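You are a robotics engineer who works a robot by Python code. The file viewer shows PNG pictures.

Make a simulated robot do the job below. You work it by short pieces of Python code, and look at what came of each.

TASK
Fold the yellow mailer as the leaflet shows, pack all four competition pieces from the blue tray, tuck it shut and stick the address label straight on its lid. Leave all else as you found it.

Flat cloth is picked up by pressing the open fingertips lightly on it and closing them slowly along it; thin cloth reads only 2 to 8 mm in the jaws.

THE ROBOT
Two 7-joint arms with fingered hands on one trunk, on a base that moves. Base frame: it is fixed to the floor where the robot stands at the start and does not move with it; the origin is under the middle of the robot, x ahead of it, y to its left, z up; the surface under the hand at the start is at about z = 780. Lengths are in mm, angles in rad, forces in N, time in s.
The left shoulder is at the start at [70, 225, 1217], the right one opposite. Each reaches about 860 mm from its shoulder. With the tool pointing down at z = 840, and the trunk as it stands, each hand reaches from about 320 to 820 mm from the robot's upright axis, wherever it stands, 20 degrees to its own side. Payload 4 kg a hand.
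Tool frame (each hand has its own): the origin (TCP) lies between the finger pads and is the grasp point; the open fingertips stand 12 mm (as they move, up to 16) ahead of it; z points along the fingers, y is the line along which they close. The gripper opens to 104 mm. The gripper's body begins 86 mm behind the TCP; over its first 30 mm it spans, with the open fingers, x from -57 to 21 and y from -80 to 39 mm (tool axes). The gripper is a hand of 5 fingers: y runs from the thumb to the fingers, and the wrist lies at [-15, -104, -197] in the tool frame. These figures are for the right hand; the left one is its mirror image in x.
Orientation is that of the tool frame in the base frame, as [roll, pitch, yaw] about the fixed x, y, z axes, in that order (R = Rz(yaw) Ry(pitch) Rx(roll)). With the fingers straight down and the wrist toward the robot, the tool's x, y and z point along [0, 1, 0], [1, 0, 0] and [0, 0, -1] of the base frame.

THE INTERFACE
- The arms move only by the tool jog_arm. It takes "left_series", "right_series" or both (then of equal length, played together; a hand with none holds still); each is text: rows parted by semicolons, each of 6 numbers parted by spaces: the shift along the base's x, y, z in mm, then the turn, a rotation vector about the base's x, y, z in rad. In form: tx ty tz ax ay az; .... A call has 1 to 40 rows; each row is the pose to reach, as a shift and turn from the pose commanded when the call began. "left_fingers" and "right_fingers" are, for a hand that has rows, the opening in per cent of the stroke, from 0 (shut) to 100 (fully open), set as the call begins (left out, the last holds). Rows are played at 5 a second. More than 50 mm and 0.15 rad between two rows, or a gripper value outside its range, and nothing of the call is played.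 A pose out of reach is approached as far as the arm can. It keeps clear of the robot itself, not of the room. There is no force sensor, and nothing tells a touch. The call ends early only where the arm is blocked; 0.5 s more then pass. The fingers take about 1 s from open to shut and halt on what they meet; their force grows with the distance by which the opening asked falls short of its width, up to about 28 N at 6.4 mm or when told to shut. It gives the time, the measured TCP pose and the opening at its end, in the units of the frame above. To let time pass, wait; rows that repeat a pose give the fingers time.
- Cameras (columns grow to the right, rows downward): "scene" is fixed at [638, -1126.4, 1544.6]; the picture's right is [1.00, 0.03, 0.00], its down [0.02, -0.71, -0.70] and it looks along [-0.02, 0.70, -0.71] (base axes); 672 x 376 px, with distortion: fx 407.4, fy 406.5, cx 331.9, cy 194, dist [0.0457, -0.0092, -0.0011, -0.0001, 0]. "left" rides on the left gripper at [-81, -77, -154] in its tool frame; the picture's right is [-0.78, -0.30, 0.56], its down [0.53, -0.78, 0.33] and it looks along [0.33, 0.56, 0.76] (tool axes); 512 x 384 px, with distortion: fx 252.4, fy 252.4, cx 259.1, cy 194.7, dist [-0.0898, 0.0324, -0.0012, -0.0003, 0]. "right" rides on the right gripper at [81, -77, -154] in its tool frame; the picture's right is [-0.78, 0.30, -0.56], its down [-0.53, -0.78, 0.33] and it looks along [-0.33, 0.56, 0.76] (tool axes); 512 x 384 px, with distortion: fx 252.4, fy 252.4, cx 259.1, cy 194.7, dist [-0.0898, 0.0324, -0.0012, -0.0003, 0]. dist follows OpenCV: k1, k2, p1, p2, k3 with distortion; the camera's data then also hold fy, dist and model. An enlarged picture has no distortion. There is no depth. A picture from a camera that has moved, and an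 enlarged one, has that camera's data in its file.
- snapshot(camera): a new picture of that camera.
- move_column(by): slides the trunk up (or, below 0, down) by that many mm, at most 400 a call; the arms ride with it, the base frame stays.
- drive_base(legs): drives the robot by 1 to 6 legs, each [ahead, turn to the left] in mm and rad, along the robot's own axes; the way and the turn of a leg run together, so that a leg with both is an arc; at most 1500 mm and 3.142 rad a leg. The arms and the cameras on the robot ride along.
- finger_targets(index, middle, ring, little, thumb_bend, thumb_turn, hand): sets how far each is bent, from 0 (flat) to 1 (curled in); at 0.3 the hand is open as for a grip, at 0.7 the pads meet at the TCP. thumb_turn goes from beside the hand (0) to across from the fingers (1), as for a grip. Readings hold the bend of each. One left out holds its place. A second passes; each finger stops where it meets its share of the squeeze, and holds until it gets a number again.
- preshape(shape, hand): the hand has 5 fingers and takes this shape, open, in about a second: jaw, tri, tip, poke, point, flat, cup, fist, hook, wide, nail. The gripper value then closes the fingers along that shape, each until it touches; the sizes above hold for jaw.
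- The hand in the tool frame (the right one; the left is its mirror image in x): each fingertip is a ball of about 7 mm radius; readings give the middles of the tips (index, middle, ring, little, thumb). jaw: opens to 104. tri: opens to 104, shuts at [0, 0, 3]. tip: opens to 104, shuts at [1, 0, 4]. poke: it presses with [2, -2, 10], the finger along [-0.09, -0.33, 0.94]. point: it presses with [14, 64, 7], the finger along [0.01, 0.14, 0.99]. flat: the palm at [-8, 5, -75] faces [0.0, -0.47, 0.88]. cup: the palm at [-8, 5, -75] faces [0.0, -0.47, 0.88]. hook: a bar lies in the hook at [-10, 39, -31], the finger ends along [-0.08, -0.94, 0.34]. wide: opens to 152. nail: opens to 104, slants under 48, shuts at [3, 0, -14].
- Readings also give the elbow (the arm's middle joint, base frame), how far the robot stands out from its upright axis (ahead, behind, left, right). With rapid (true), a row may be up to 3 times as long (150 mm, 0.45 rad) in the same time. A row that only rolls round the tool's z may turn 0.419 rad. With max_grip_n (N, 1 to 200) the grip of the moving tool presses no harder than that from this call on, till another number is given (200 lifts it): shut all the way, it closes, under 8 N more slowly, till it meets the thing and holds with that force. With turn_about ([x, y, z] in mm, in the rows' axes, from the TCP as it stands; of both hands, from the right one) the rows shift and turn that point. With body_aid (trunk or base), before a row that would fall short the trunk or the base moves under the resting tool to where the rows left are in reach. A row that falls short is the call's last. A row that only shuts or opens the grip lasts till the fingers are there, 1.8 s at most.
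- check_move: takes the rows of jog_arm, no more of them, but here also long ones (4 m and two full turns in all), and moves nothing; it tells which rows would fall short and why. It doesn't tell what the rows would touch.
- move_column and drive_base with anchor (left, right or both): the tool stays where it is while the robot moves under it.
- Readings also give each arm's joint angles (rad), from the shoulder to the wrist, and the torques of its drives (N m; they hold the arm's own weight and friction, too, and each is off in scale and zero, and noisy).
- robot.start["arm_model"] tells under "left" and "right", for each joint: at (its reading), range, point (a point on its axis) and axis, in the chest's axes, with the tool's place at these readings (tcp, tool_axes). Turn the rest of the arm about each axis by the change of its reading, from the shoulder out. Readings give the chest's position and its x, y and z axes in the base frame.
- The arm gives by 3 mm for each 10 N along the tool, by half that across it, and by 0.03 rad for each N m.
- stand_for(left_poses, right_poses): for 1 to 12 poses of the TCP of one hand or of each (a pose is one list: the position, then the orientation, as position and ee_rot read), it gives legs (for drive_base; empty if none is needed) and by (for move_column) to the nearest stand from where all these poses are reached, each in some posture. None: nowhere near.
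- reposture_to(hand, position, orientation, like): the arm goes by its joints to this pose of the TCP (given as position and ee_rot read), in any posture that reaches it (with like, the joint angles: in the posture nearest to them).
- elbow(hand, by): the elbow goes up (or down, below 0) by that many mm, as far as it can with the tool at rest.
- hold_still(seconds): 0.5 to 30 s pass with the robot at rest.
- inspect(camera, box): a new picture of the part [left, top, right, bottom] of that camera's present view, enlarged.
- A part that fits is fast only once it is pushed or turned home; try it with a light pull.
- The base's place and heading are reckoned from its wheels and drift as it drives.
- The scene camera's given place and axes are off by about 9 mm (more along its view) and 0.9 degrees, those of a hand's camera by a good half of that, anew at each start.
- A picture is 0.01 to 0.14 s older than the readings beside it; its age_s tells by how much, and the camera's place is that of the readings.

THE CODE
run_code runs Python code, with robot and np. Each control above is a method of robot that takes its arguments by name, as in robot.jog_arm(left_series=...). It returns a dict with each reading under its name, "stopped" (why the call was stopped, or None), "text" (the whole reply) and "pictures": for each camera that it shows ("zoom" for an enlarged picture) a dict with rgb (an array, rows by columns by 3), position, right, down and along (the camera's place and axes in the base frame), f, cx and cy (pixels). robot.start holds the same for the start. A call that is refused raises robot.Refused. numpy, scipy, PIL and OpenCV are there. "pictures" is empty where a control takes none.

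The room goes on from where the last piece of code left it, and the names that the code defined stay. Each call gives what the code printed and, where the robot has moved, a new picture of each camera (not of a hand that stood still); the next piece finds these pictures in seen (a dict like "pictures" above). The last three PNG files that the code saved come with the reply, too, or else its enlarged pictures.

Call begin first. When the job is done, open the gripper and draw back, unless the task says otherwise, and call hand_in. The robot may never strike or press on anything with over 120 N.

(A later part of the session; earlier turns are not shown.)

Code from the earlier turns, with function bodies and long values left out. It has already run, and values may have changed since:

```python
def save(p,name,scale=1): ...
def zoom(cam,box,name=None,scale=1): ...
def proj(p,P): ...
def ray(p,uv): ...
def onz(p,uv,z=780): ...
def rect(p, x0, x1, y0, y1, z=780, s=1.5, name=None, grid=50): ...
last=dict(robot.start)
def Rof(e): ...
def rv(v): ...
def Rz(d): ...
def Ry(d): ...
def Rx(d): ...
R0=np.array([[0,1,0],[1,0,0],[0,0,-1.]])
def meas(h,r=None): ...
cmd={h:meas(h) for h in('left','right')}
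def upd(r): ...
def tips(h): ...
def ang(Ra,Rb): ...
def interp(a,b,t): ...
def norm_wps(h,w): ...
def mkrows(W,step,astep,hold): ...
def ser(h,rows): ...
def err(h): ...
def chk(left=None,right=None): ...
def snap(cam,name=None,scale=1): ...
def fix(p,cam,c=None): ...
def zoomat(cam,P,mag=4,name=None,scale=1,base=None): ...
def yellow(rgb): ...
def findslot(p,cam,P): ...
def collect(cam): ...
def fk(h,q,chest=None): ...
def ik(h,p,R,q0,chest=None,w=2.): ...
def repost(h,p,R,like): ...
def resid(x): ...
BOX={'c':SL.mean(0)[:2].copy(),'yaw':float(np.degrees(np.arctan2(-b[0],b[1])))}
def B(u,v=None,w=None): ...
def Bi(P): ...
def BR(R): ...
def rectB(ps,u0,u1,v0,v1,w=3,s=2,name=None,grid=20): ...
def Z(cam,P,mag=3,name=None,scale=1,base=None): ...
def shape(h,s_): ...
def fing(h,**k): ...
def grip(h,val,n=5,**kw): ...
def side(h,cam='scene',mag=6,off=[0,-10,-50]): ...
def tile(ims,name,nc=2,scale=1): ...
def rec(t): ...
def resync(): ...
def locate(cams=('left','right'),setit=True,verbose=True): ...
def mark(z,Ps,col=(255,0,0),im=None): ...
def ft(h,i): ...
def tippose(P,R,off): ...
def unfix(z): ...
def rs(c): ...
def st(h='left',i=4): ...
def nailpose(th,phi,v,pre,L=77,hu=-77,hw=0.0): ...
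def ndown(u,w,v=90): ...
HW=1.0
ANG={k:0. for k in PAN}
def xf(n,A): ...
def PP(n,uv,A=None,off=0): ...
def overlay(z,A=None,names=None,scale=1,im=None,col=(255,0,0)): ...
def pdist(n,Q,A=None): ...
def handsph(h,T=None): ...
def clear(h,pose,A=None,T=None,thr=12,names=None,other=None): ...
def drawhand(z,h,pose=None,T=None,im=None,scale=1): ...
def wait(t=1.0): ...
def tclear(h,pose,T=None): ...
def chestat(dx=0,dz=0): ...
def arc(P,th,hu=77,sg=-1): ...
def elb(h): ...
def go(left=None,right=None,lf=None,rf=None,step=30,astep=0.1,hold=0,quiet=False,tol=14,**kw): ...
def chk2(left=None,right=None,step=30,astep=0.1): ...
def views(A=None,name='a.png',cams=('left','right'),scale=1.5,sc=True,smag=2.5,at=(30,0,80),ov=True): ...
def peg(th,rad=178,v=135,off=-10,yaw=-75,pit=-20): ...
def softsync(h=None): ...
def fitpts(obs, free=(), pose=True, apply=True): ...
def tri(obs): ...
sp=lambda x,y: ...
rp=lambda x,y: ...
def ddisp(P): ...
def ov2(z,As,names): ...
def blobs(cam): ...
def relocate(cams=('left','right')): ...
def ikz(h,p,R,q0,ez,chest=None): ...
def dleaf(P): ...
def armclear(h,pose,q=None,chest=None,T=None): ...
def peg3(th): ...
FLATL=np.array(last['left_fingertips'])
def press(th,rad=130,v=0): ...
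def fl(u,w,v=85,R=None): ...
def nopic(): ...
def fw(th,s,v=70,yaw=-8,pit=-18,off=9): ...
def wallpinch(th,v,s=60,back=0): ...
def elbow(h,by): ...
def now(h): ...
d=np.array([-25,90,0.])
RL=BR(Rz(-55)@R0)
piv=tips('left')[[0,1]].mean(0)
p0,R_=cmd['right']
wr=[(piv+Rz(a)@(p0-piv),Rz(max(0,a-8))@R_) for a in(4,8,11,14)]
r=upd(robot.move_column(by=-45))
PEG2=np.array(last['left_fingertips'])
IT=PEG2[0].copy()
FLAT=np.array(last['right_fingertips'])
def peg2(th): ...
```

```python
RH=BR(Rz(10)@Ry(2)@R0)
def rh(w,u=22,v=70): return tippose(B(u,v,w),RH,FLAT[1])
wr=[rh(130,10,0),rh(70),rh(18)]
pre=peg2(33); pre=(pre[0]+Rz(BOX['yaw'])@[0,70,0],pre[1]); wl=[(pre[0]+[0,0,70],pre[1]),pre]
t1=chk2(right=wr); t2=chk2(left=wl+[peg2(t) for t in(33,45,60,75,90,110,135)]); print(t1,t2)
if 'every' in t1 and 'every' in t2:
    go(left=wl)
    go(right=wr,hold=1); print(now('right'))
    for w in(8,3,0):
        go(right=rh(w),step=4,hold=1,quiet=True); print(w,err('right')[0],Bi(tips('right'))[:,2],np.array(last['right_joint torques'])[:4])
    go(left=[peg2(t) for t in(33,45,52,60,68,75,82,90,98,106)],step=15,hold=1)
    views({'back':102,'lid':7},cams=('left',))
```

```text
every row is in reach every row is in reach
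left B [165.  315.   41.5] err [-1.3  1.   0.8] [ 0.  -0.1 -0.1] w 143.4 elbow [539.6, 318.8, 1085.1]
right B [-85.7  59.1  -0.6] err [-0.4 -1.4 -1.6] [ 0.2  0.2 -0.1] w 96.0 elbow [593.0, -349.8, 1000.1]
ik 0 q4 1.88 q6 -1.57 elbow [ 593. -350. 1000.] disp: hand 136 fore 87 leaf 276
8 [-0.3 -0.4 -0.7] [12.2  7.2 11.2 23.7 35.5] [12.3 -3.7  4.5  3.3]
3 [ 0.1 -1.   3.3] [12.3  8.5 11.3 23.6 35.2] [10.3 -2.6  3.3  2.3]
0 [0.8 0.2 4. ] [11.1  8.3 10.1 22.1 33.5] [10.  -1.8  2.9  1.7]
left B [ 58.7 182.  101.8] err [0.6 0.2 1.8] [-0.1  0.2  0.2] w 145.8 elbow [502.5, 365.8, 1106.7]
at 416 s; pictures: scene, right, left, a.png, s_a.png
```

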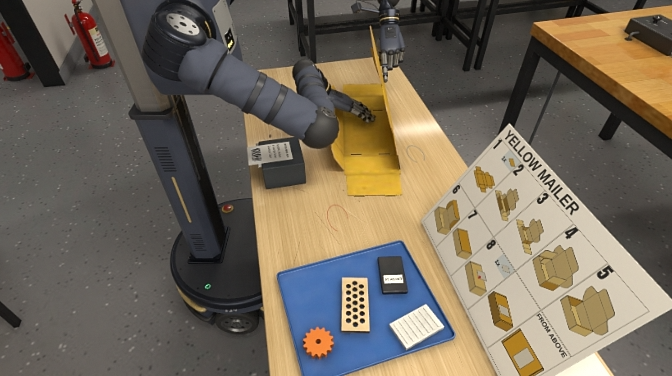

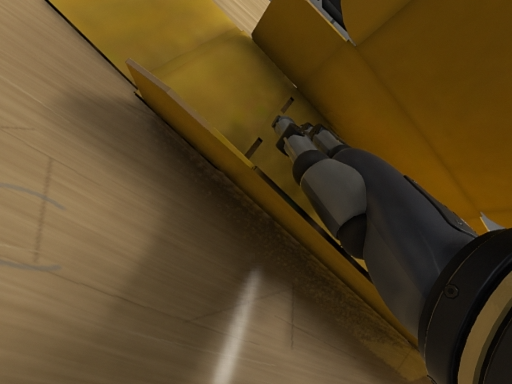

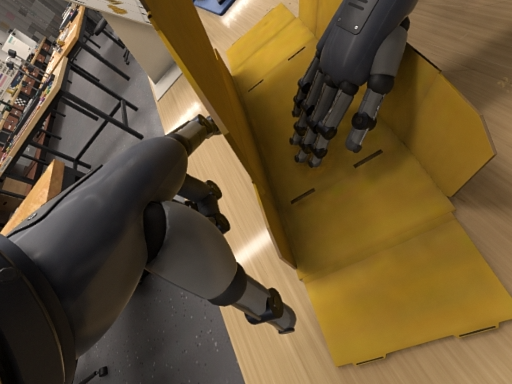

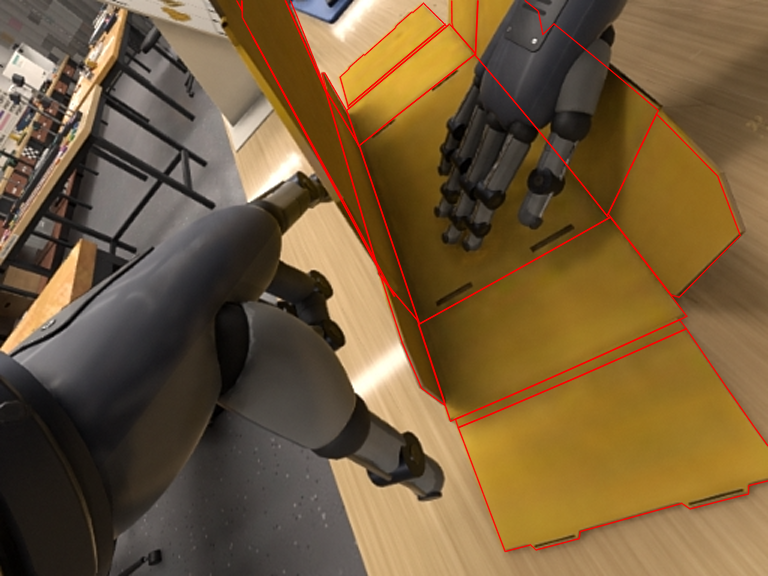

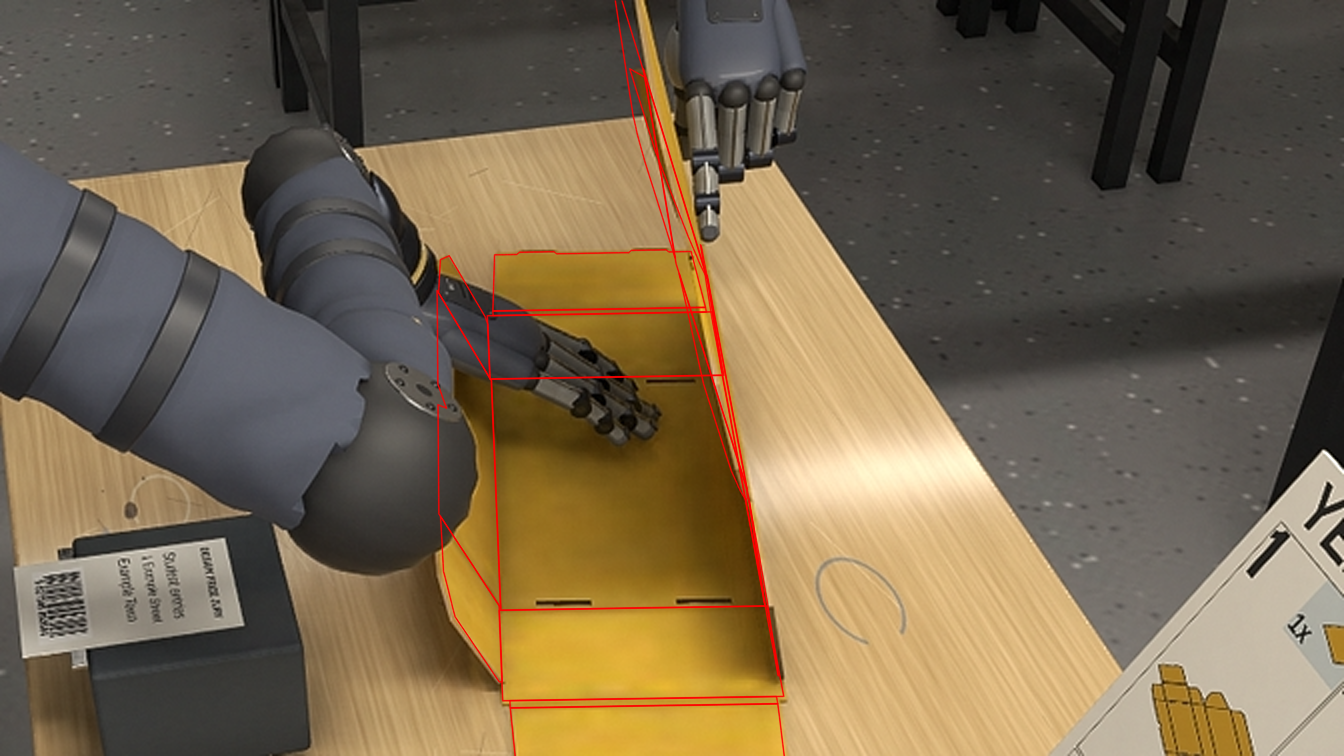

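```python
elbow('right',-35); print(now('right'))
go(left=[peg2(t) for t in(113,120,126)],step=10,hold=3)
z=Z('scene',B(30,0,140),2.2); im1=ov2(z,[{'back':121,'lid':6}],['back','lid','flap','wingR','beR','base'])
go(left=[peg2(t) for t in(115,100,85,72)],step=15,hold=3)
z=Z('scene',B(30,0,140),2.2); im2=ov2(z,[{'back':80,'lid':0},{'back':90,'lid':0}],['back','lid','flap','wingR','beR','base'])
tile([im1,im2],'a.png',1,1.2)
```

```text
right None [565.8, -352.4, 962.3] [0.892, 0.152, -1.607, 1.852, 0.248, -1.583, 1.503] [2.1 1.3 4.4]
ik 0 q4 1.85 q6 -1.58 elbow [ 566. -353.  962.] disp: hand 132 fore 53 leaf 282
left B [ 19.5 182.1  84.5] err [-0.2  0.5  0.7] [-0.2  0.1  0.2] w 147.9 elbow [478.3, 385.7, 1103.7]
left B [113.1 208.3  95.2] err [ 0.1 -0.6 -0.2] [-0.   0.  -0.1] w 143.1 elbow [518.1, 354.8, 1104.6]
at 423 s; pictures: scene, left, a.png
```

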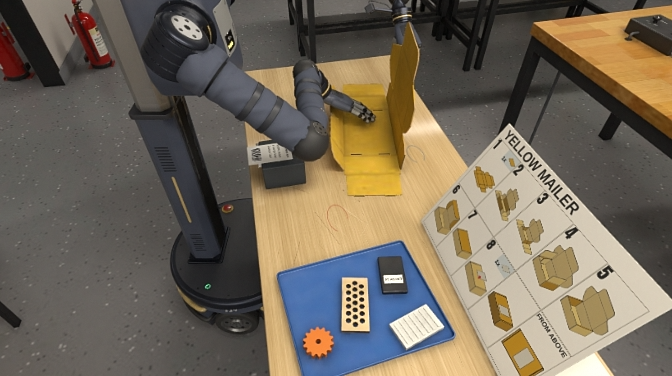

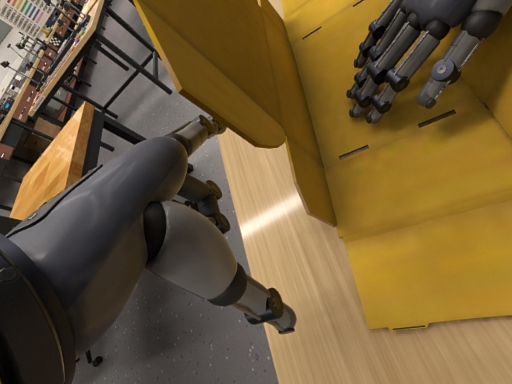

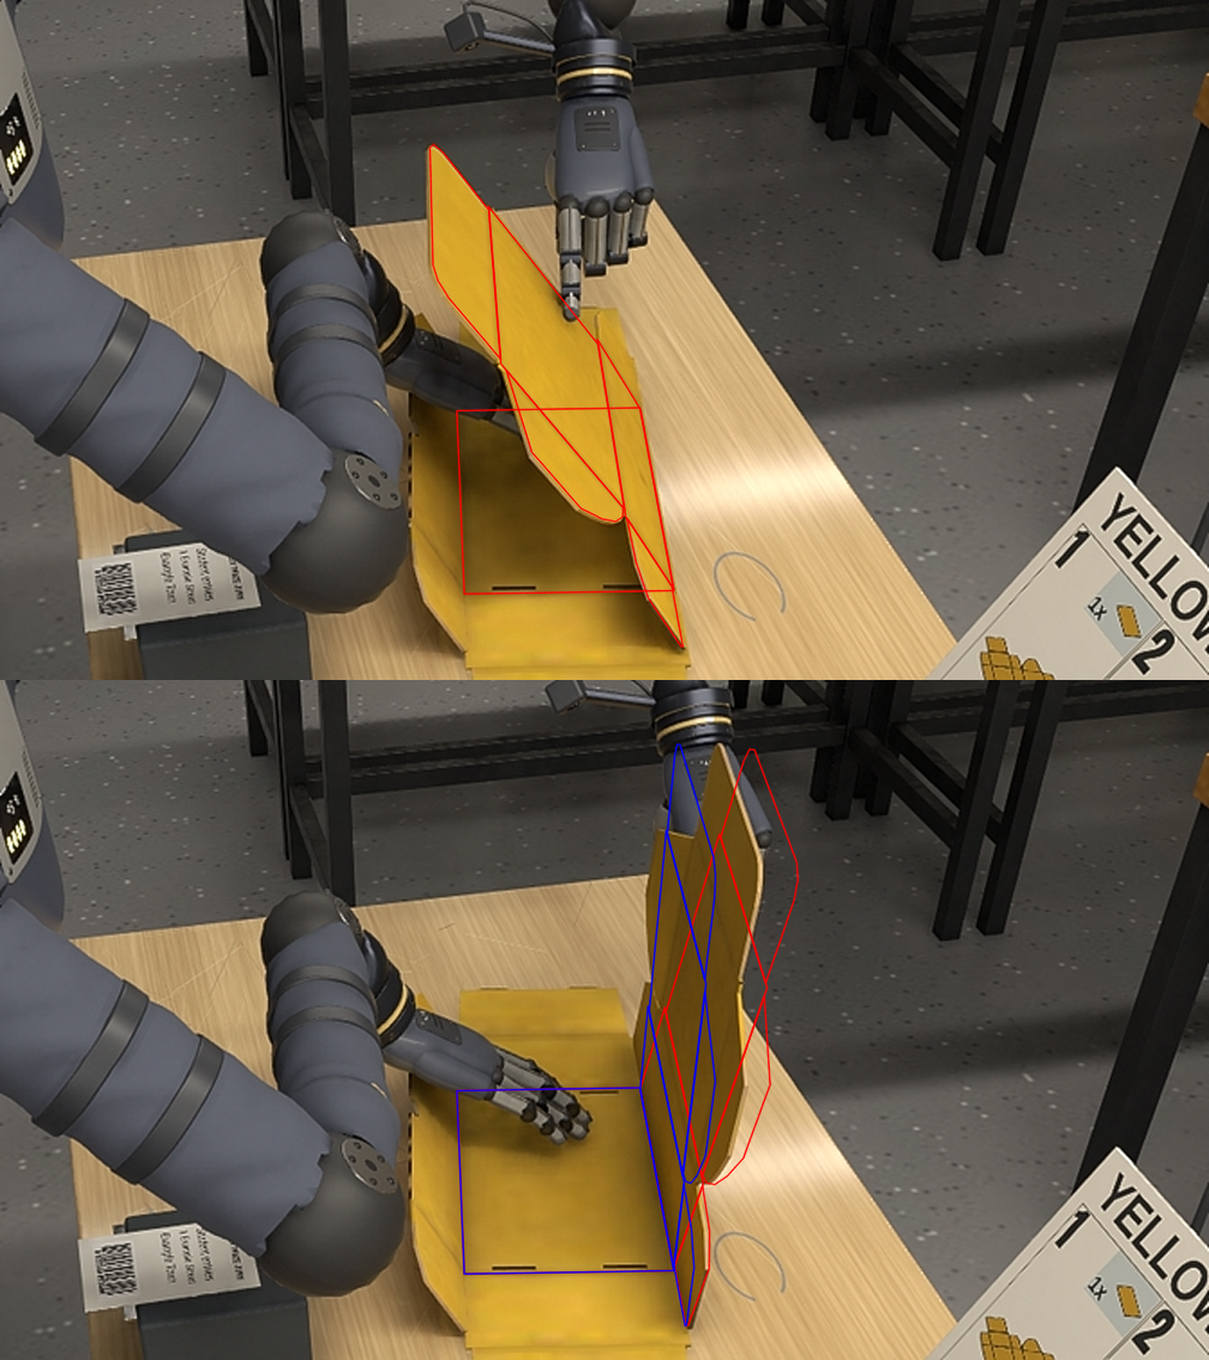

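```python
go(left=[peg2(t) for t in(85,100,113,122,128,132)],step=12,hold=3)
z=Z('scene',B(30,0,140),2.2); im1=ov2(z,[{'back':127,'lid':6}],['back','lid','flap','wingR','beR','base'])
p=peg2(76)
go(left=[peg2(t) for t in(120,105,90,76)]+[(p[0]+Rz(BOX['yaw'])@[0,110,0],p[1])],step=15,hold=3)
z=Z('scene',B(60,-100,60),6); im2=ov2(z,[{'back':85,'lid':0},{'back':90,'lid':0}],['back','lid','flap','wingR','beR','base'])
tile([im1,im2],'a.png',1,1.2)
zl=fix(snap('left'),'left'); tile([ov2(zl,[{'back':85,'lid':0},{'back':90,'lid':0}],['back','lid','flap','wingL','beL','base'])],'b.png',1,1.5)
```

```text
left B [  9.2 180.8  78.5] err [ 0.2 -0.9  2.2] [-0.  -0.2 -0. ] w 142.7 elbow [474.3, 388.1, 1104.0]
left B [108.6 314.3  99.4] err [ 1.7 -0.1  1.4] [ 0.1  0.1 -0. ] w 143.5 elbow [495.8, 377.4, 1114.2]
at 431 s; pictures: scene, left, a.png, b.png
```

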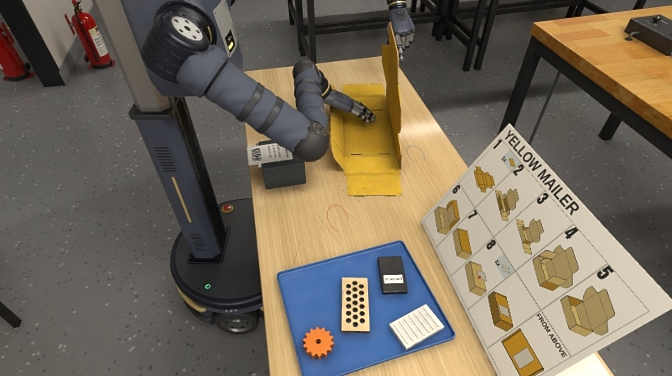

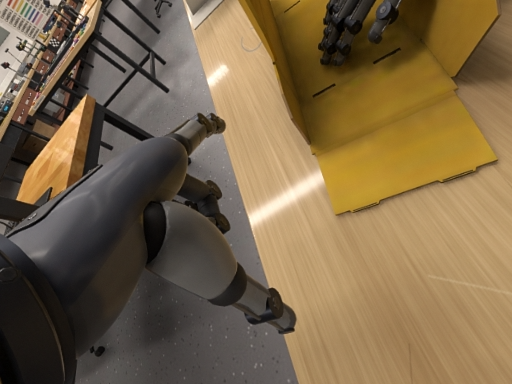

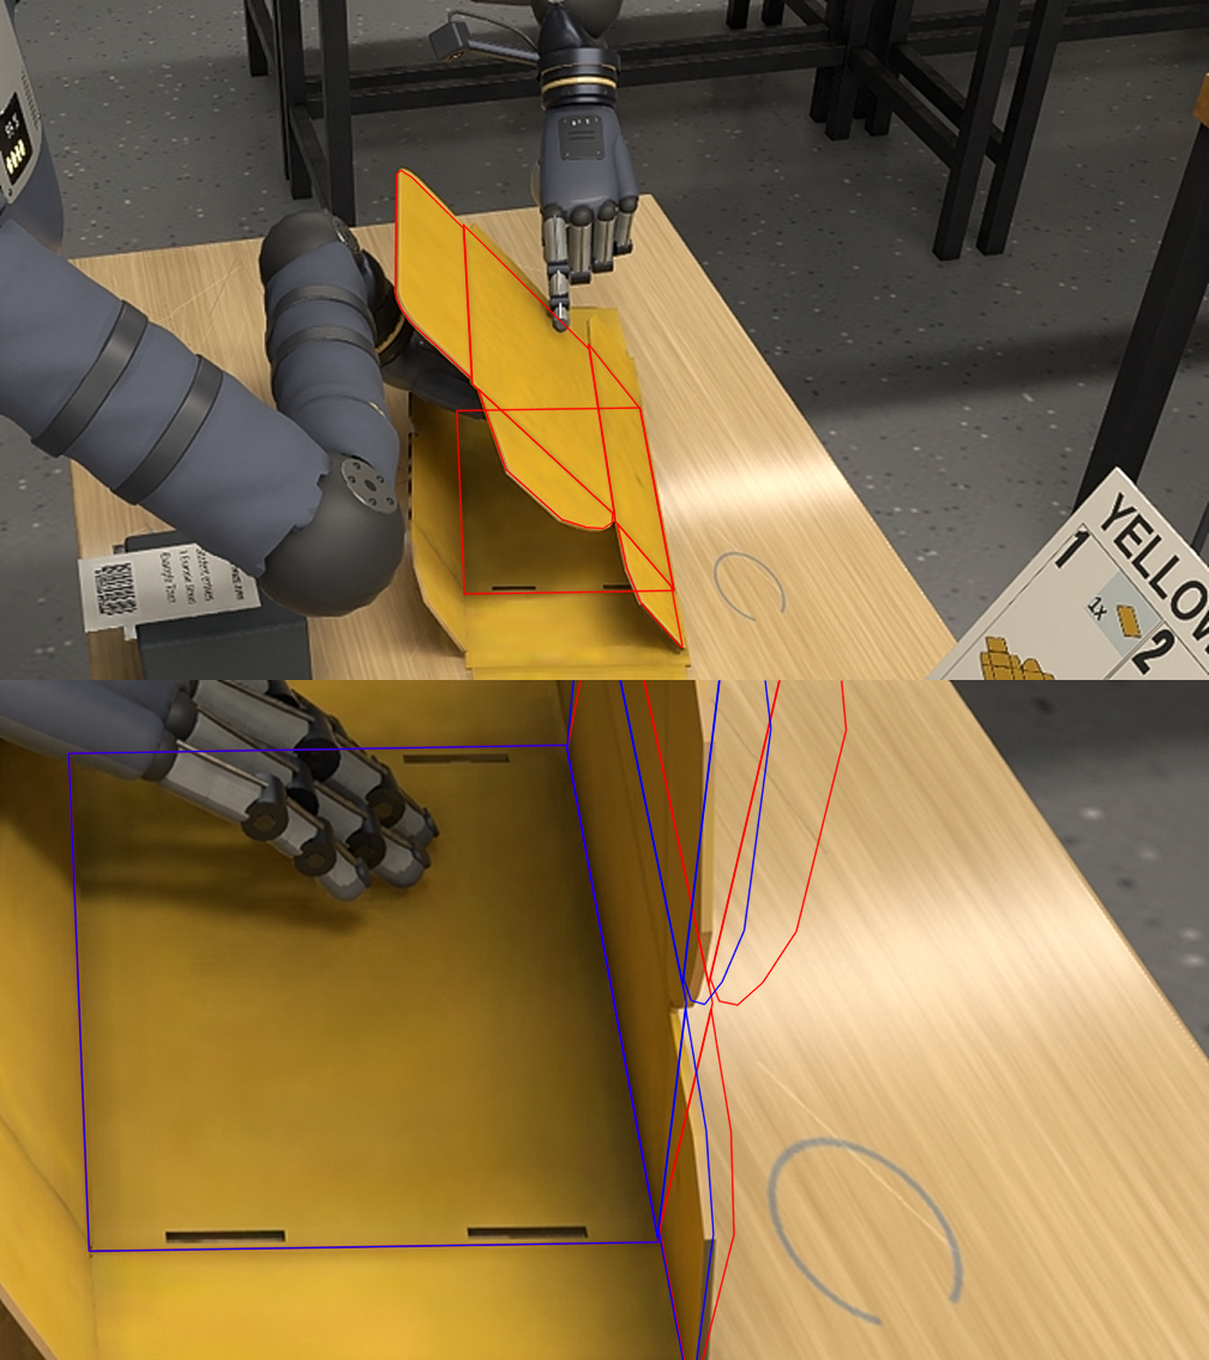

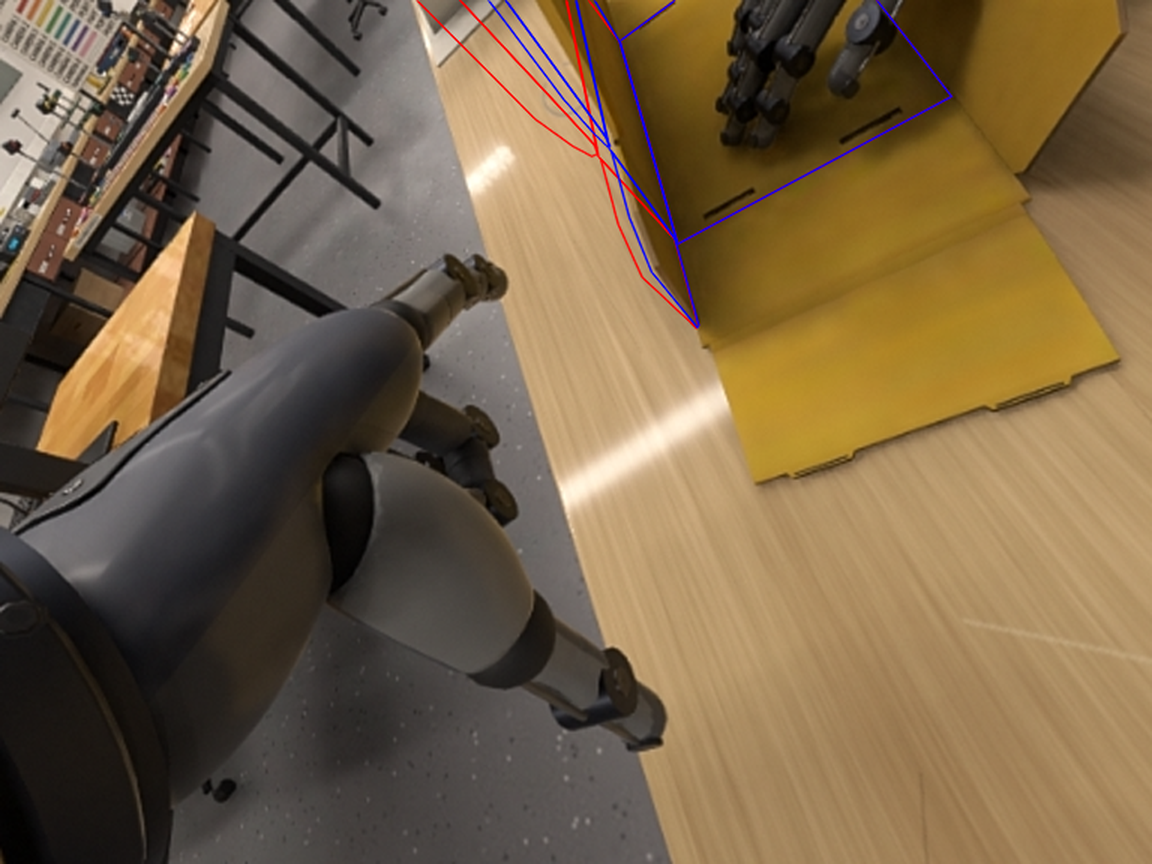

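```python
ANG.update(back=91,lid=3,wingL=10)
go(right=[rh(40,10),rh(110,-20,40),rh(150,-30,-50)],left=[(B(-10,340,190),BR(Rz(-60)@R0)),(B(-110,280,190),BR(Rz(-40)@R0))],step=20)
go(right=(B(-90,-140,180),BR(Rz(35)@R0)))
r=upd(robot.move_column(by=45)); r=upd(robot.drive_base(legs=[[-58,0]])); print(r['stopped'],r['robot x, y, heading'])
shape('left','flat'); shape('right','jaw'); grip('right',60); softsync()
go(right=(B(-60,-120,170),BR(Rz(45)@R0)),hold=1)
locate()
FLATL=np.array(last['left_fingertips'])
for u,v,yaw in[(0,20,80),(-3,20,75),(5,20,85)]:
    pose=(B(u,v,10),BR(Rz(yaw)@R0)); print(u,v,yaw,armclear('right',pose),clear('right',pose,{'front':122},thr=25,other=(fw(124,58,55),FLATL)))
nopic()
```

```text
left B [-109.7  279.1  190.4] err [ 0.3 -0.9  0.4] [ 0.3 -0.1 -0.4] w 143.2 elbow [260.4, 446.8, 1176.7]
right B [-138.5  -61.1  133. ] err [-1.3 -1.5 -0. ] [0.1 0.  0. ] w 96.0 elbow [600.2, -448.8, 1065.7]
right B [ -90.  -140.4  180.6] err [-0.  -0.4  0.6] [-0.   0.   0.2] w 96.0 elbow [511.6, -590.7, 1132.5]
None [174.5, -110.6, 0.032]
HALT: None ['right'] []
right wanted [ -90. -140.  180.] is [-148.8 -140.2  224.4] [1.351, 0.991, -1.393, 2.464, 0.993, -1.239, 0.913]
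Traceback (most recent call last):
  File "code74", line 6, in <module>
    shape('left','flat'); shape('right','jaw'); grip('right',60); softsync()
                                                ~~~~^^^^^^^^^^^^
  File "code13", line 8, in grip
    return go(**{h:(None,None),h[0]+'f':val},hold=n-1,quiet=True,**kw)
  File "code38", line 20, in go
    raise RuntimeError('stopped')
RuntimeError: stopped
at 444 s; pictures: scene, right, left
```

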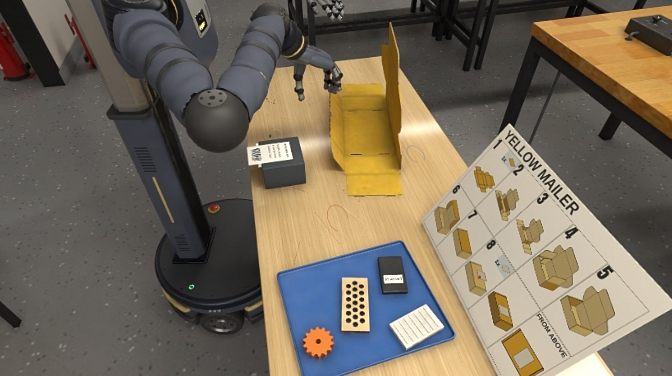

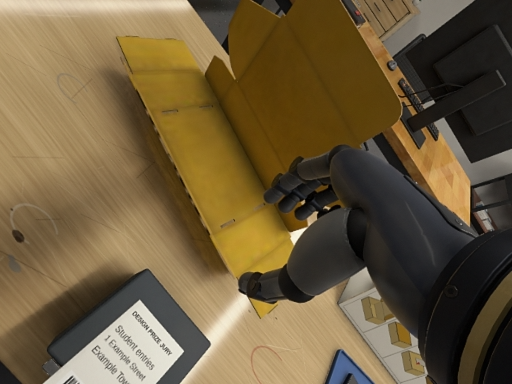

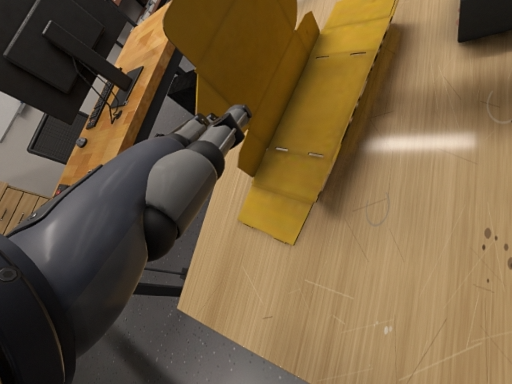

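```python
def drive(legs,**k):
    r=upd(robot.drive_base(legs=legs,**k)); wait(0.5); softsync(); print('drive',r['stopped'],r['robot x, y, heading'])
def column(by,**k):
    r=upd(robot.move_column(by=by,**k)); wait(0.5); softsync(); print('column',r['stopped'],r['chest position'])
softsync()
go(right=(B(-60,-120,170),BR(Rz(45)@R0)),hold=1)
locate()
FLATL=np.array(last['left_fingertips'])
for u,v,yaw in[(0,20,80),(-3,20,75),(5,20,85)]:
    pose=(B(u,v,10),BR(Rz(yaw)@R0)); print(u,v,yaw,armclear('right',pose),clear('right',pose,{'front':122},thr=25,other=(fw(124,58,55),FLATL)))
print(Bi(meas('left')[0]),last['left_joint angles'])
wl=[(B(-130,280,100),BR(Rz(-25)@Ry(-5)@R0)),fw(50,75,230,-20),fw(45,95,150,-12),fw(45,75,55)]
for w in wl: print(clear('left',w),armclear('left',w))
print(chk2(left=wl+[fw(60,60,55),fw(90,58,55),fw(124,58,55)]))
nopic()
```

```text
right B [ -61.8 -119.8  170.3] err [-1.8  0.1  0.3] [-0.2 -0.1 -0. ] w 63.8 elbow [481.4, -562.0, 1151.4]
left 1 [-1.6 -1.2 -0. ]
left 2 [ 0.3 -0.5 -0. ]
left 3 [-0.4 -1.  -0. ]
right 1 [-0.8 -0.8 -0. ]
right 2 [ 1.6 -0.4 -0. ]
right 3 [ 1.  -1.1 -0. ]
box [716.6 -67.2] 2.19 n 6
0 20 80 ik 0 q4 1.21 q6 -0.84 elbow [ 530. -394. 1050.] disp: hand 131 fore 124 leaf 279 base:middle2 -4+ | front:thumb0 13+ | back:little0 18+ | lid:palm 12+ | flap:wrist 22+ | wingR:wrist 25+ | table:middle2 -0 | HAND index0-middle2 37
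-3 20 75 ik 0 q4 1.27 q6 -0.78 elbow [ 532. -402. 1055.] disp: hand 130 fore 127 leaf 284 base:middle2 -4+ | front:thumb0 6+ | back:little2 19+ | lid:palm 14+ | table:middle2 -0 | HAND index0-middle2 37
5 20 85 ik 0 q4 1.14 q6 -0.91 elbow [ 530. -383. 1046.] disp: hand 136 fore 123 leaf 274 base:middle2 -4+ | front:thumb0 23+ | back:little0 15+ | lid:wrist 6+ | flap:wrist 9+ | wingR:wrist 12+ | table:middle2 -0 | HAND index0-middle2 38
[-166.9  279.5  236.2] [1.382, 1.709, -1.407, 2.356, 1.606, -0.892, -0.061]
 ik 0 q4 2.24 q6 -0.51 elbow [ 252.  446. 1201.] disp: hand 353 fore 455 leaf 628
 ik 0 q4 2.22 q6 0.74 elbow [ 262.  441. 1163.] disp: hand 308 fore 415 leaf 639
 ik 0 q4 2.37 q6 -1.18 elbow [ 281.  409. 1069.] disp: hand 219 fore 313 leaf 573
 ik 0 q4 2.24 q6 -1.46 elbow [319. 321. 970.] disp: hand 118 fore 200 leaf 481
every row is in reach
at 445 s; pictures: scene, right, n.png
```

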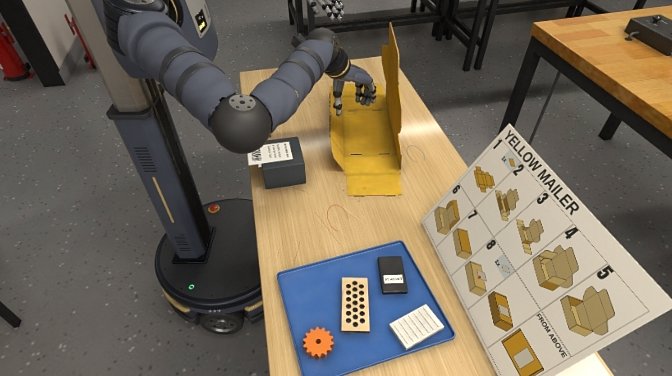

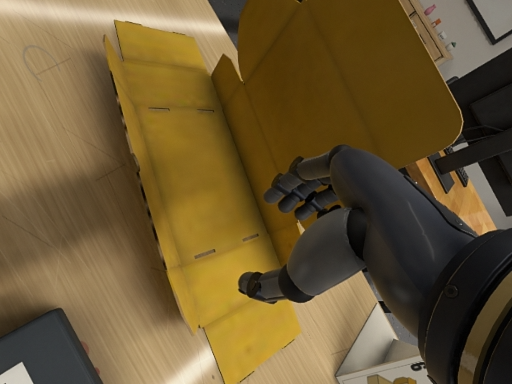

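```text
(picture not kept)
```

```python
RR=BR(Rz(80)@R0)
go(left=wl)
go(right=[(B(-5,20,130),RR),(B(0,20,60),RR),(B(0,20,20),RR)],step=20,hold=1)
go(right=(B(0,20,7),RR),step=4,hold=1); print(Bi(tips('right')))
go(left=[fw(t,58,55) for t in(58,70,82,94,104,112,118,122)],step=8,hold=3)
zr=fix(snap('right'),'right'); im1=ov2(zr,[{'front':112},{'front':120}],['front','feL','feR','base'])
go(left=[fw(t,58,55) for t in(110,95,80,70)],step=12,hold=3)
zr=fix(snap('right'),'right'); im2=ov2(zr,[{'front':85},{'front':90}],['front','feL','feR','base'])
tile([im1,im2],'a.png')
z=Z('scene',B(-60,-100,60),6); tile([ov2(z,[{'front':85},{'front':90}],['front','feR','base'])],'b.png',1,1.2)
```

```text
left B [-231.8   59.5   -2.9] err [-0.2  2.4  0.6] [ 0.1 -0.  -0.1] w 96.1 elbow [362.0, 315.4, 989.0]
right B [ 0.3 20.2 19.9] err [ 0.3  0.2 -0.1] [ 0.2  0.  -0. ] w 63.8 elbow [542.8, -398.7, 1073.5]
right B [ 0.6 20.  12.4] err [0.6 0.  5.4] [ 0.4 -0.4 -0.1] w 61.2 elbow [540.8, -399.4, 1071.2]
[[  1.5  58.3   9.3]
 [ 18.8  55.2   8.7]
 [ 34.2  53.5  12.6]
 [ 50.   53.1  24.5]
 [ -6.9 -19.   10. ]]
left B [-150.8   57.4    5.4] err [-1.6  0.2  1.6] [-0.  -0.8 -0.3] w 96.1 elbow [395.0, 321.2, 1012.4]
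left B [-200.3   57.9    0.6] err [ 0.2  0.8 -0.7] [-0.  -0.2 -0.1] w 96.1 elbow [378.0, 319.0, 998.9]
at 461 s; pictures: scene, right, left, a.png, b.png
```

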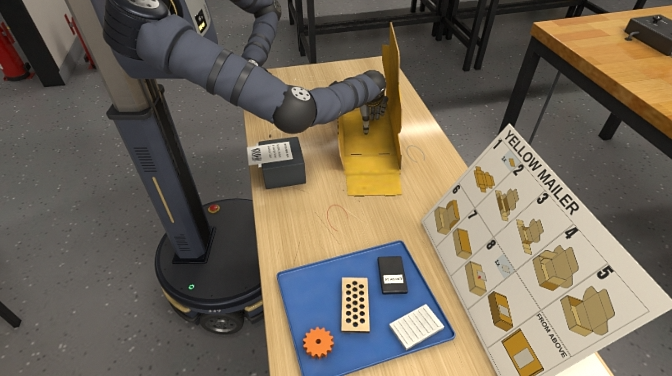

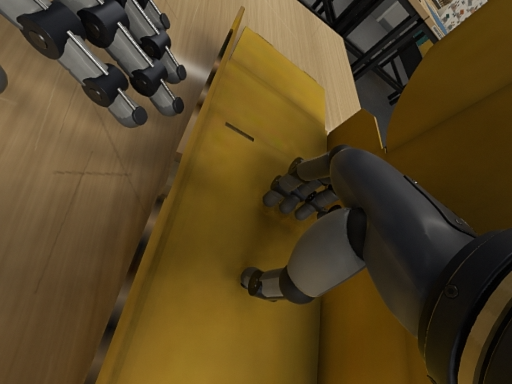

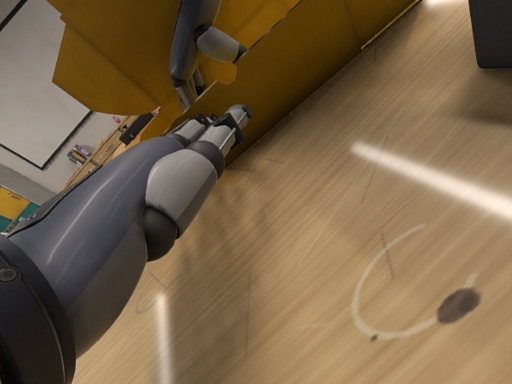

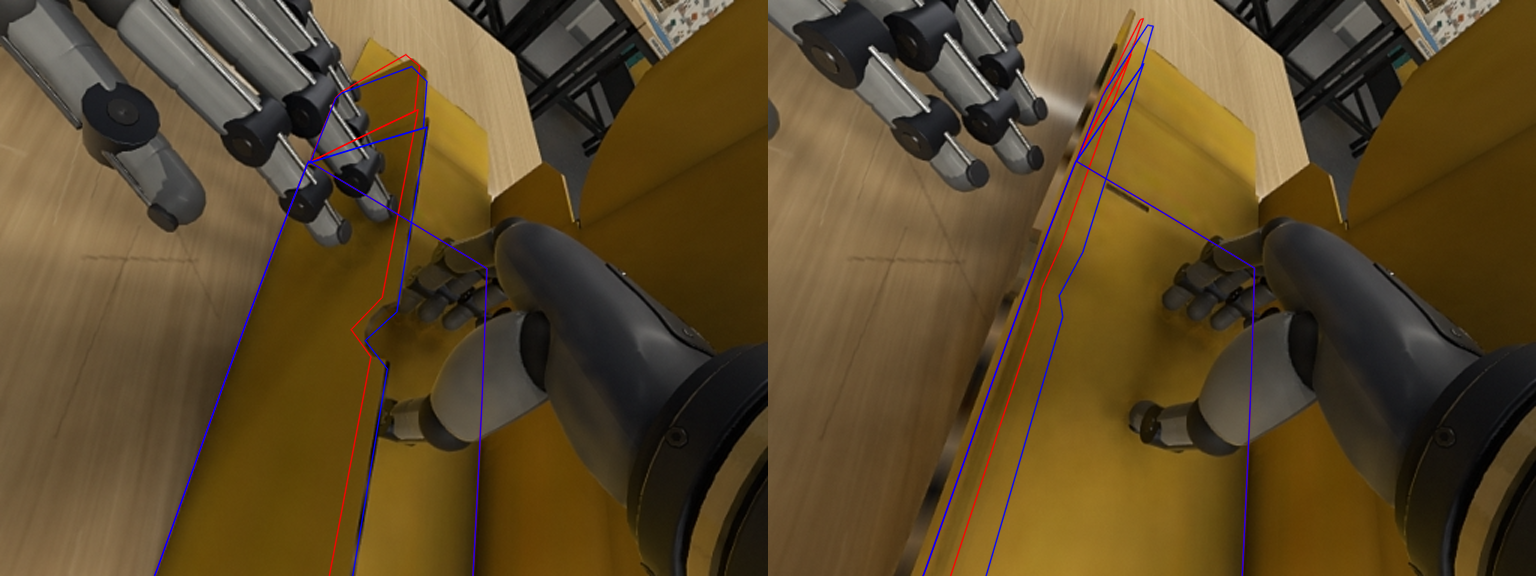

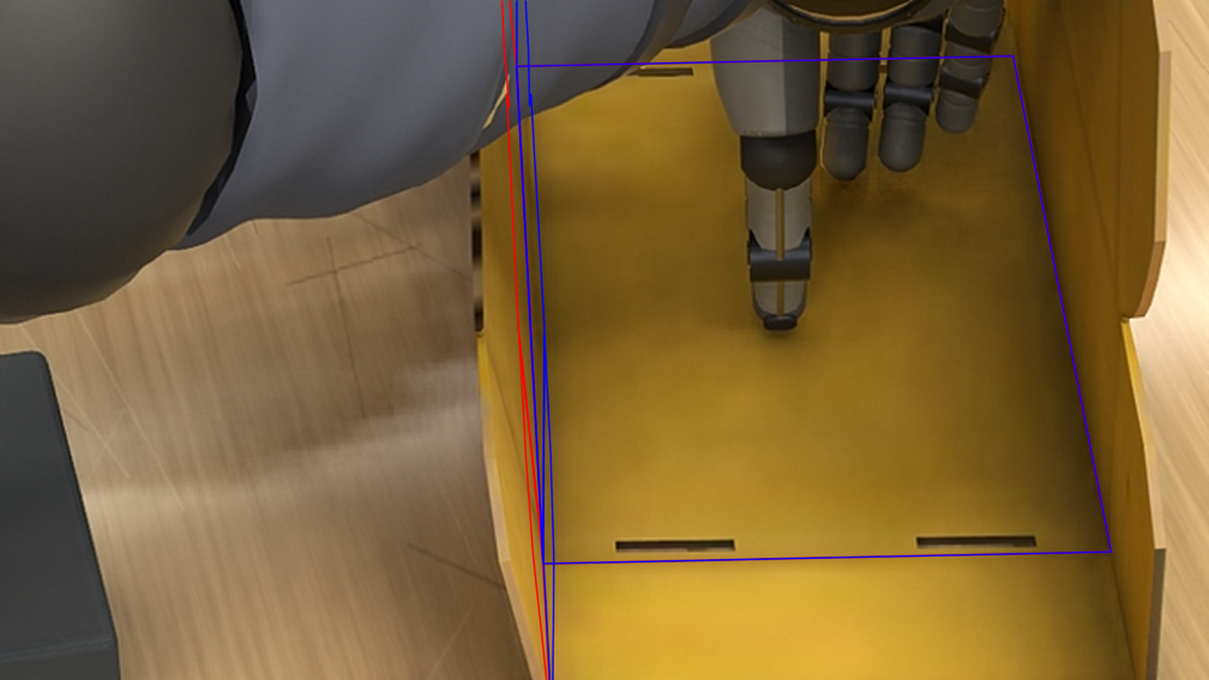

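```python
ANG.update(front=78)
for u,v,yaw,tl in[(15,20,85,-8),(20,20,85,-12),(22,20,90,-15),(20,25,80,-12)]:
    pose=(B(u,v,10),BR(Ry(tl)@Rz(yaw)@R0)); print(u,v,yaw,tl,armclear('right',pose),clear('right',pose,{'front':140},thr=25,other=(fw(143,58,55),FLATL)),Bi(pose[0]+np.array(last['right_fingertips'])@pose[1].T)[:,2])
print(clear('left',fw(143,58,55),{'front':140},thr=20))
```

```text
15 20 85 -8 ik 0 q4 1.22 q6 -0.70 elbow [ 539. -396. 1071.] disp: hand 119 fore 138 leaf 280 base:index2 -4+ | front:thumb0 11+ | back:little2 8+ | lid:palm 12+ | table:index2 -1 | HAND index0-middle2 26 [ 5.9  9.1 13.9 27.8  7.8]
20 20 85 -12 ik 0 q4 1.26 q6 -0.65 elbow [ 538. -401. 1071.] disp: hand 111 fore 135 leaf 284 base:index2 -4+ | front:thumb0 11+ | back:little2 5+ | lid:little0 13+ | table:index2 -1 | HAND index0-middle2 28 [ 5.7 10.1 16.  30.9  7.5]
22 20 90 -15 ik 0 q4 1.25 q6 -0.65 elbow [ 539. -400. 1072.] disp: hand 106 fore 136 leaf 284 base:index2 -5+ | front:index0 11+ | back:little2 7+ | lid:little0 16+ | table:index2 -2 | HAND index0-middle2 24 [ 4.8 10.  16.8 32.2  8.2]
20 25 80 -12 ik 0 q4 1.29 q6 -0.62 elbow [ 536. -402. 1068.] disp: hand 112 fore 131 leaf 289 base:index2 -4+ | front:thumb0 8+ | back:little2 2+ | lid:little0 11+ | table:index2 -0 | HAND index0-middle2 33 [ 6.3 10.8 16.7 31.5  6.9]
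front:middle2 -3-
at 461 s; pictures: none, as the robot has not moved
```

```python
RR=BR(Ry(-8)@Rz(85)@R0)
go(right=[(B(0,20,25),None),(B(14,20,25),RR)],step=10); go(right=(B(15,20,7),RR),step=5,hold=1); print(Bi(tips('right')))
def pushfront(a):
    go(left=[fw(t,58,55) for t in(82,94,106,116,124,a-4,a)],step=8,hold=4)
    zr=fix(snap('right'),'right'); im1=ov2(zr,[{'front':a-6},{'front':a}],['front','feL','feR','base'])
    go(left=[fw(t,58,55) for t in(120,105,90,72)],step=12,hold=3)
    zr=fix(snap('right'),'right'); im2=ov2(zr,[{'front':85},{'front':90}],['front','feL','feR','base'])
    tile([im1,im2],'a.png')
    z=Z('scene',B(-60,-100,60),6); tile([ov2(z,[{'front':85},{'front':90}],['front','feR','base'])],'b.png',1,1.2)
pushfront(135)
```

```text
right B [11.5 20.1 25.5] err [-2.5 -0.   0.5] [ 0.  -0.1  0.3] w 61.4 elbow [543.3, -402.8, 1074.3]
right B [13.5 22.2 13.9] err [-1.6  2.1  6.9] [ 0.  -0.2  0.2] w 62.8 elbow [541.0, -397.4, 1066.4]
[[ 11.7  60.3   9.8]
 [ 28.2  59.3  11.8]
 [ 43.6  58.7  17.9]
 [ 57.6  59.7  31.9]
 [ 10.6 -18.1  10.1]]
left B [-137.6   57.    -1.3] err [ 0.  -0.1  1.5] [-0.1 -1.1 -0.3] w 96.1 elbow [400.0, 317.3, 1008.9]
left B [-197.7   58.2    1.8] err [ 1.   1.1 -0.4] [-0.  -0.2 -0.1] w 96.1 elbow [382.2, 319.6, 997.1]
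at 470 s; pictures: scene, right, a.png, b.png
```

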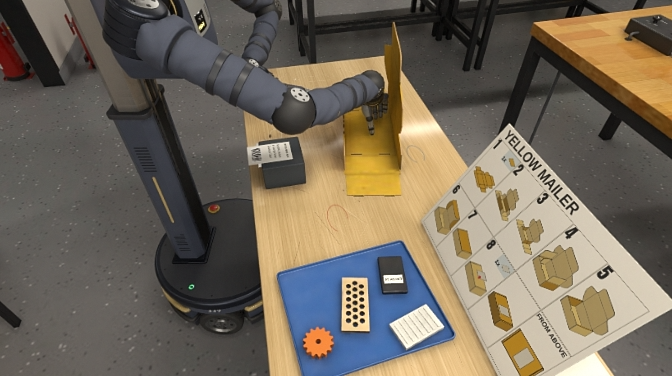

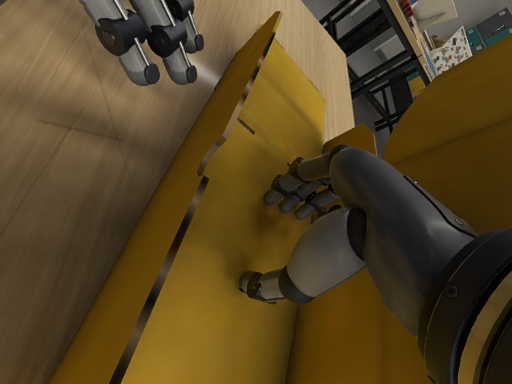

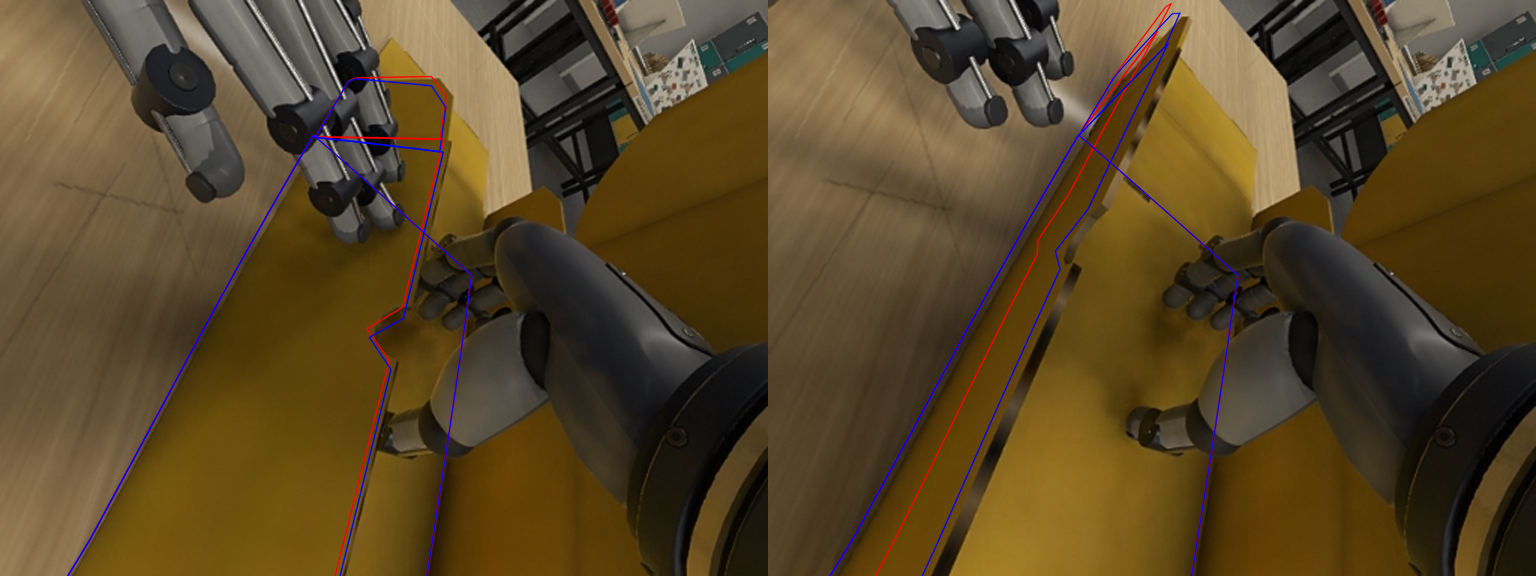

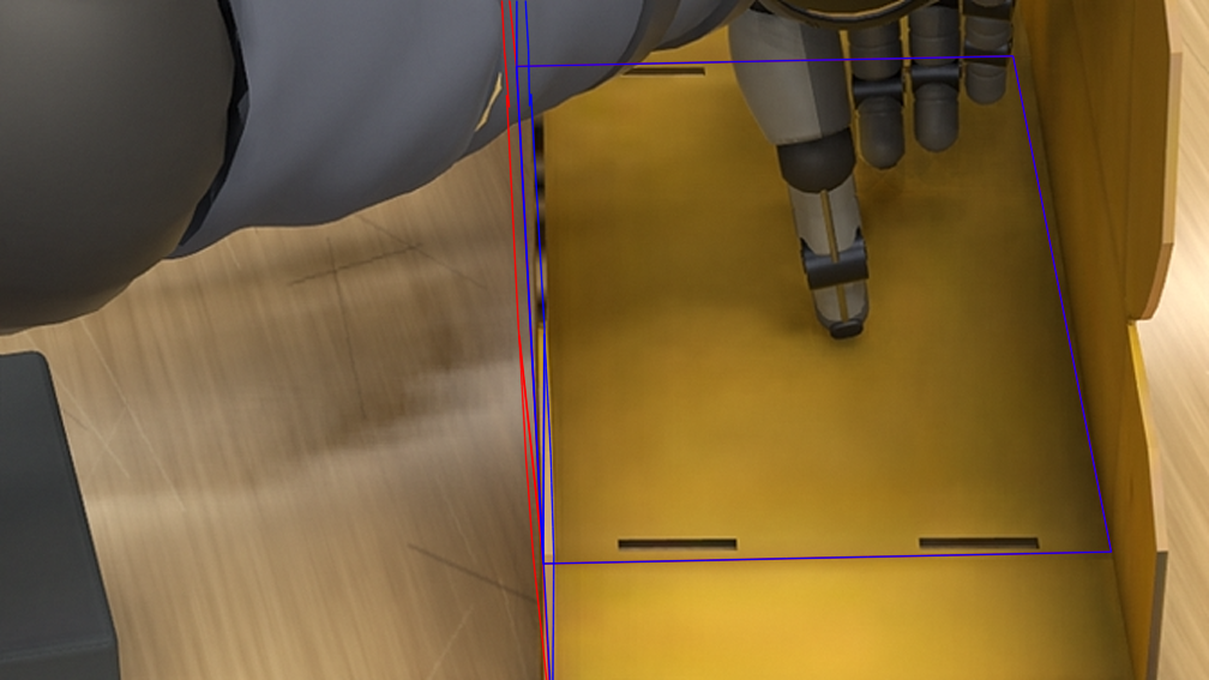

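```python
ANG.update(front=90.5,back=91,lid=3)
go(left=[fw(60,75,90),fw(55,90,170,-12),tippose(B(-110,250,100),BR(Rz(-30)@Ry(-10)@R0),FLATL[1]),tippose(B(-40,270,120),BR(Rz(-50)@R0),FLATL[1])])
shape('left','tip'); wait(0.5); fing('left',index=0.0); wait(1)
PEG2=np.array(last['left_fingertips']); PEGS={'left':PEG2}
RR=BR(Ry(-3)@Rz(80)@R0)
go(right=[(B(12,20,25),None),(B(3,-25,25),RR)],step=10,rf=85,hold=2); go(right=(B(3,-25,7),RR),step=5,hold=1); print(Bi(tips('right')))
def earpose(h,which,a,rad=52,w=42):
    sv=1 if h=='left' else -1; su=1 if which=='b' else -1; t=np.radians(a)
    d=np.array([-su*np.sin(t),sv*np.cos(t),0]); n=np.array([su*np.cos(t),sv*np.sin(t),0])
    P=np.array([su*77,sv*119,w])+rad*d+9*n
    yaw=np.interp(a,[0,50,110],[92,85,58]) if which=='b' else np.interp(a,[0,90],[65,75])
    return tippose(B(P),BR(Rz(-sv*yaw)@R0),PEGS[h][0])
for wh in'bf':
    for a in(-20,0,30,60,90,115,140):
        pose=earpose('left',wh,a); print(wh,a,clear('left',pose,{wh+'eL':max(a,0),**({'beL':95} if wh=='f' else {})},other=(meas('right'),None)),armclear('left',pose)[:22])
```

```text
left B [-116.8  346.5  101.7] err [-0.3  2.6  1.1] [-0.1 -0.2  0. ] w 96.1 elbow [247.2, 443.1, 1176.9]
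right B [  3.8 -24.7  26.2] err [0.8 0.4 1.2] [-0.2 -0.1 -0.2] w 86.3 elbow [533.8, -443.6, 1076.3]
right B [  4.5 -23.9  12.1] err [1.5 1.2 5.1] [ 0.3 -0.3 -0.2] w 88.6 elbow [528.8, -440.3, 1071.7]
[[  8.7  27.1   8.2]
 [ 24.3  23.2   8.7]
 [ 39.6  22.   14.4]
 [ 55.   19.   30.8]
 [ -4.2 -75.7   9.2]]
b -20  ik 17 q4 0.13 q6 -1.45
b 0 beL:index2 -1- ik 5 q4 0.14 q6 -1.48 
b 30 beL:index2 -5- ik 0 q4 0.75 q6 -1.43 
b 60 beL:index2 -7- ik 0 q4 1.12 q6 -1.30 
b 90 beL:index2 -9+ ik 0 q4 1.44 q6 -1.10 
b 115 beL:index2 -8+ ik 0 q4 1.59 q6 -1.02 
b 140 beL:index2 -9+ | wingL:palm -1+ | HAND index2-middle0 30 ik 0 q4 1.56 q6 -1.03 
f -20  ik 0 q4 1.90 q6 -0.88 
f 0 feL:index2 -2- ik 0 q4 1.84 q6 -0.92 
f 30 feL:index2 -6- ik 0 q4 1.71 q6 -1.02 
f 60 feL:index2 -9- ik 0 q4 1.60 q6 -1.10 
f 90 feL:index2 -9+ ik 0 q4 1.54 q6 -1.14 
f 115 feL:index2 -8- ik 0 q4 1.57 q6 -1.13 
f 140 feL:index2 -5- ik 0 q4 1.63 q6 -1.11
at 481 s; pictures: scene, right, left
```

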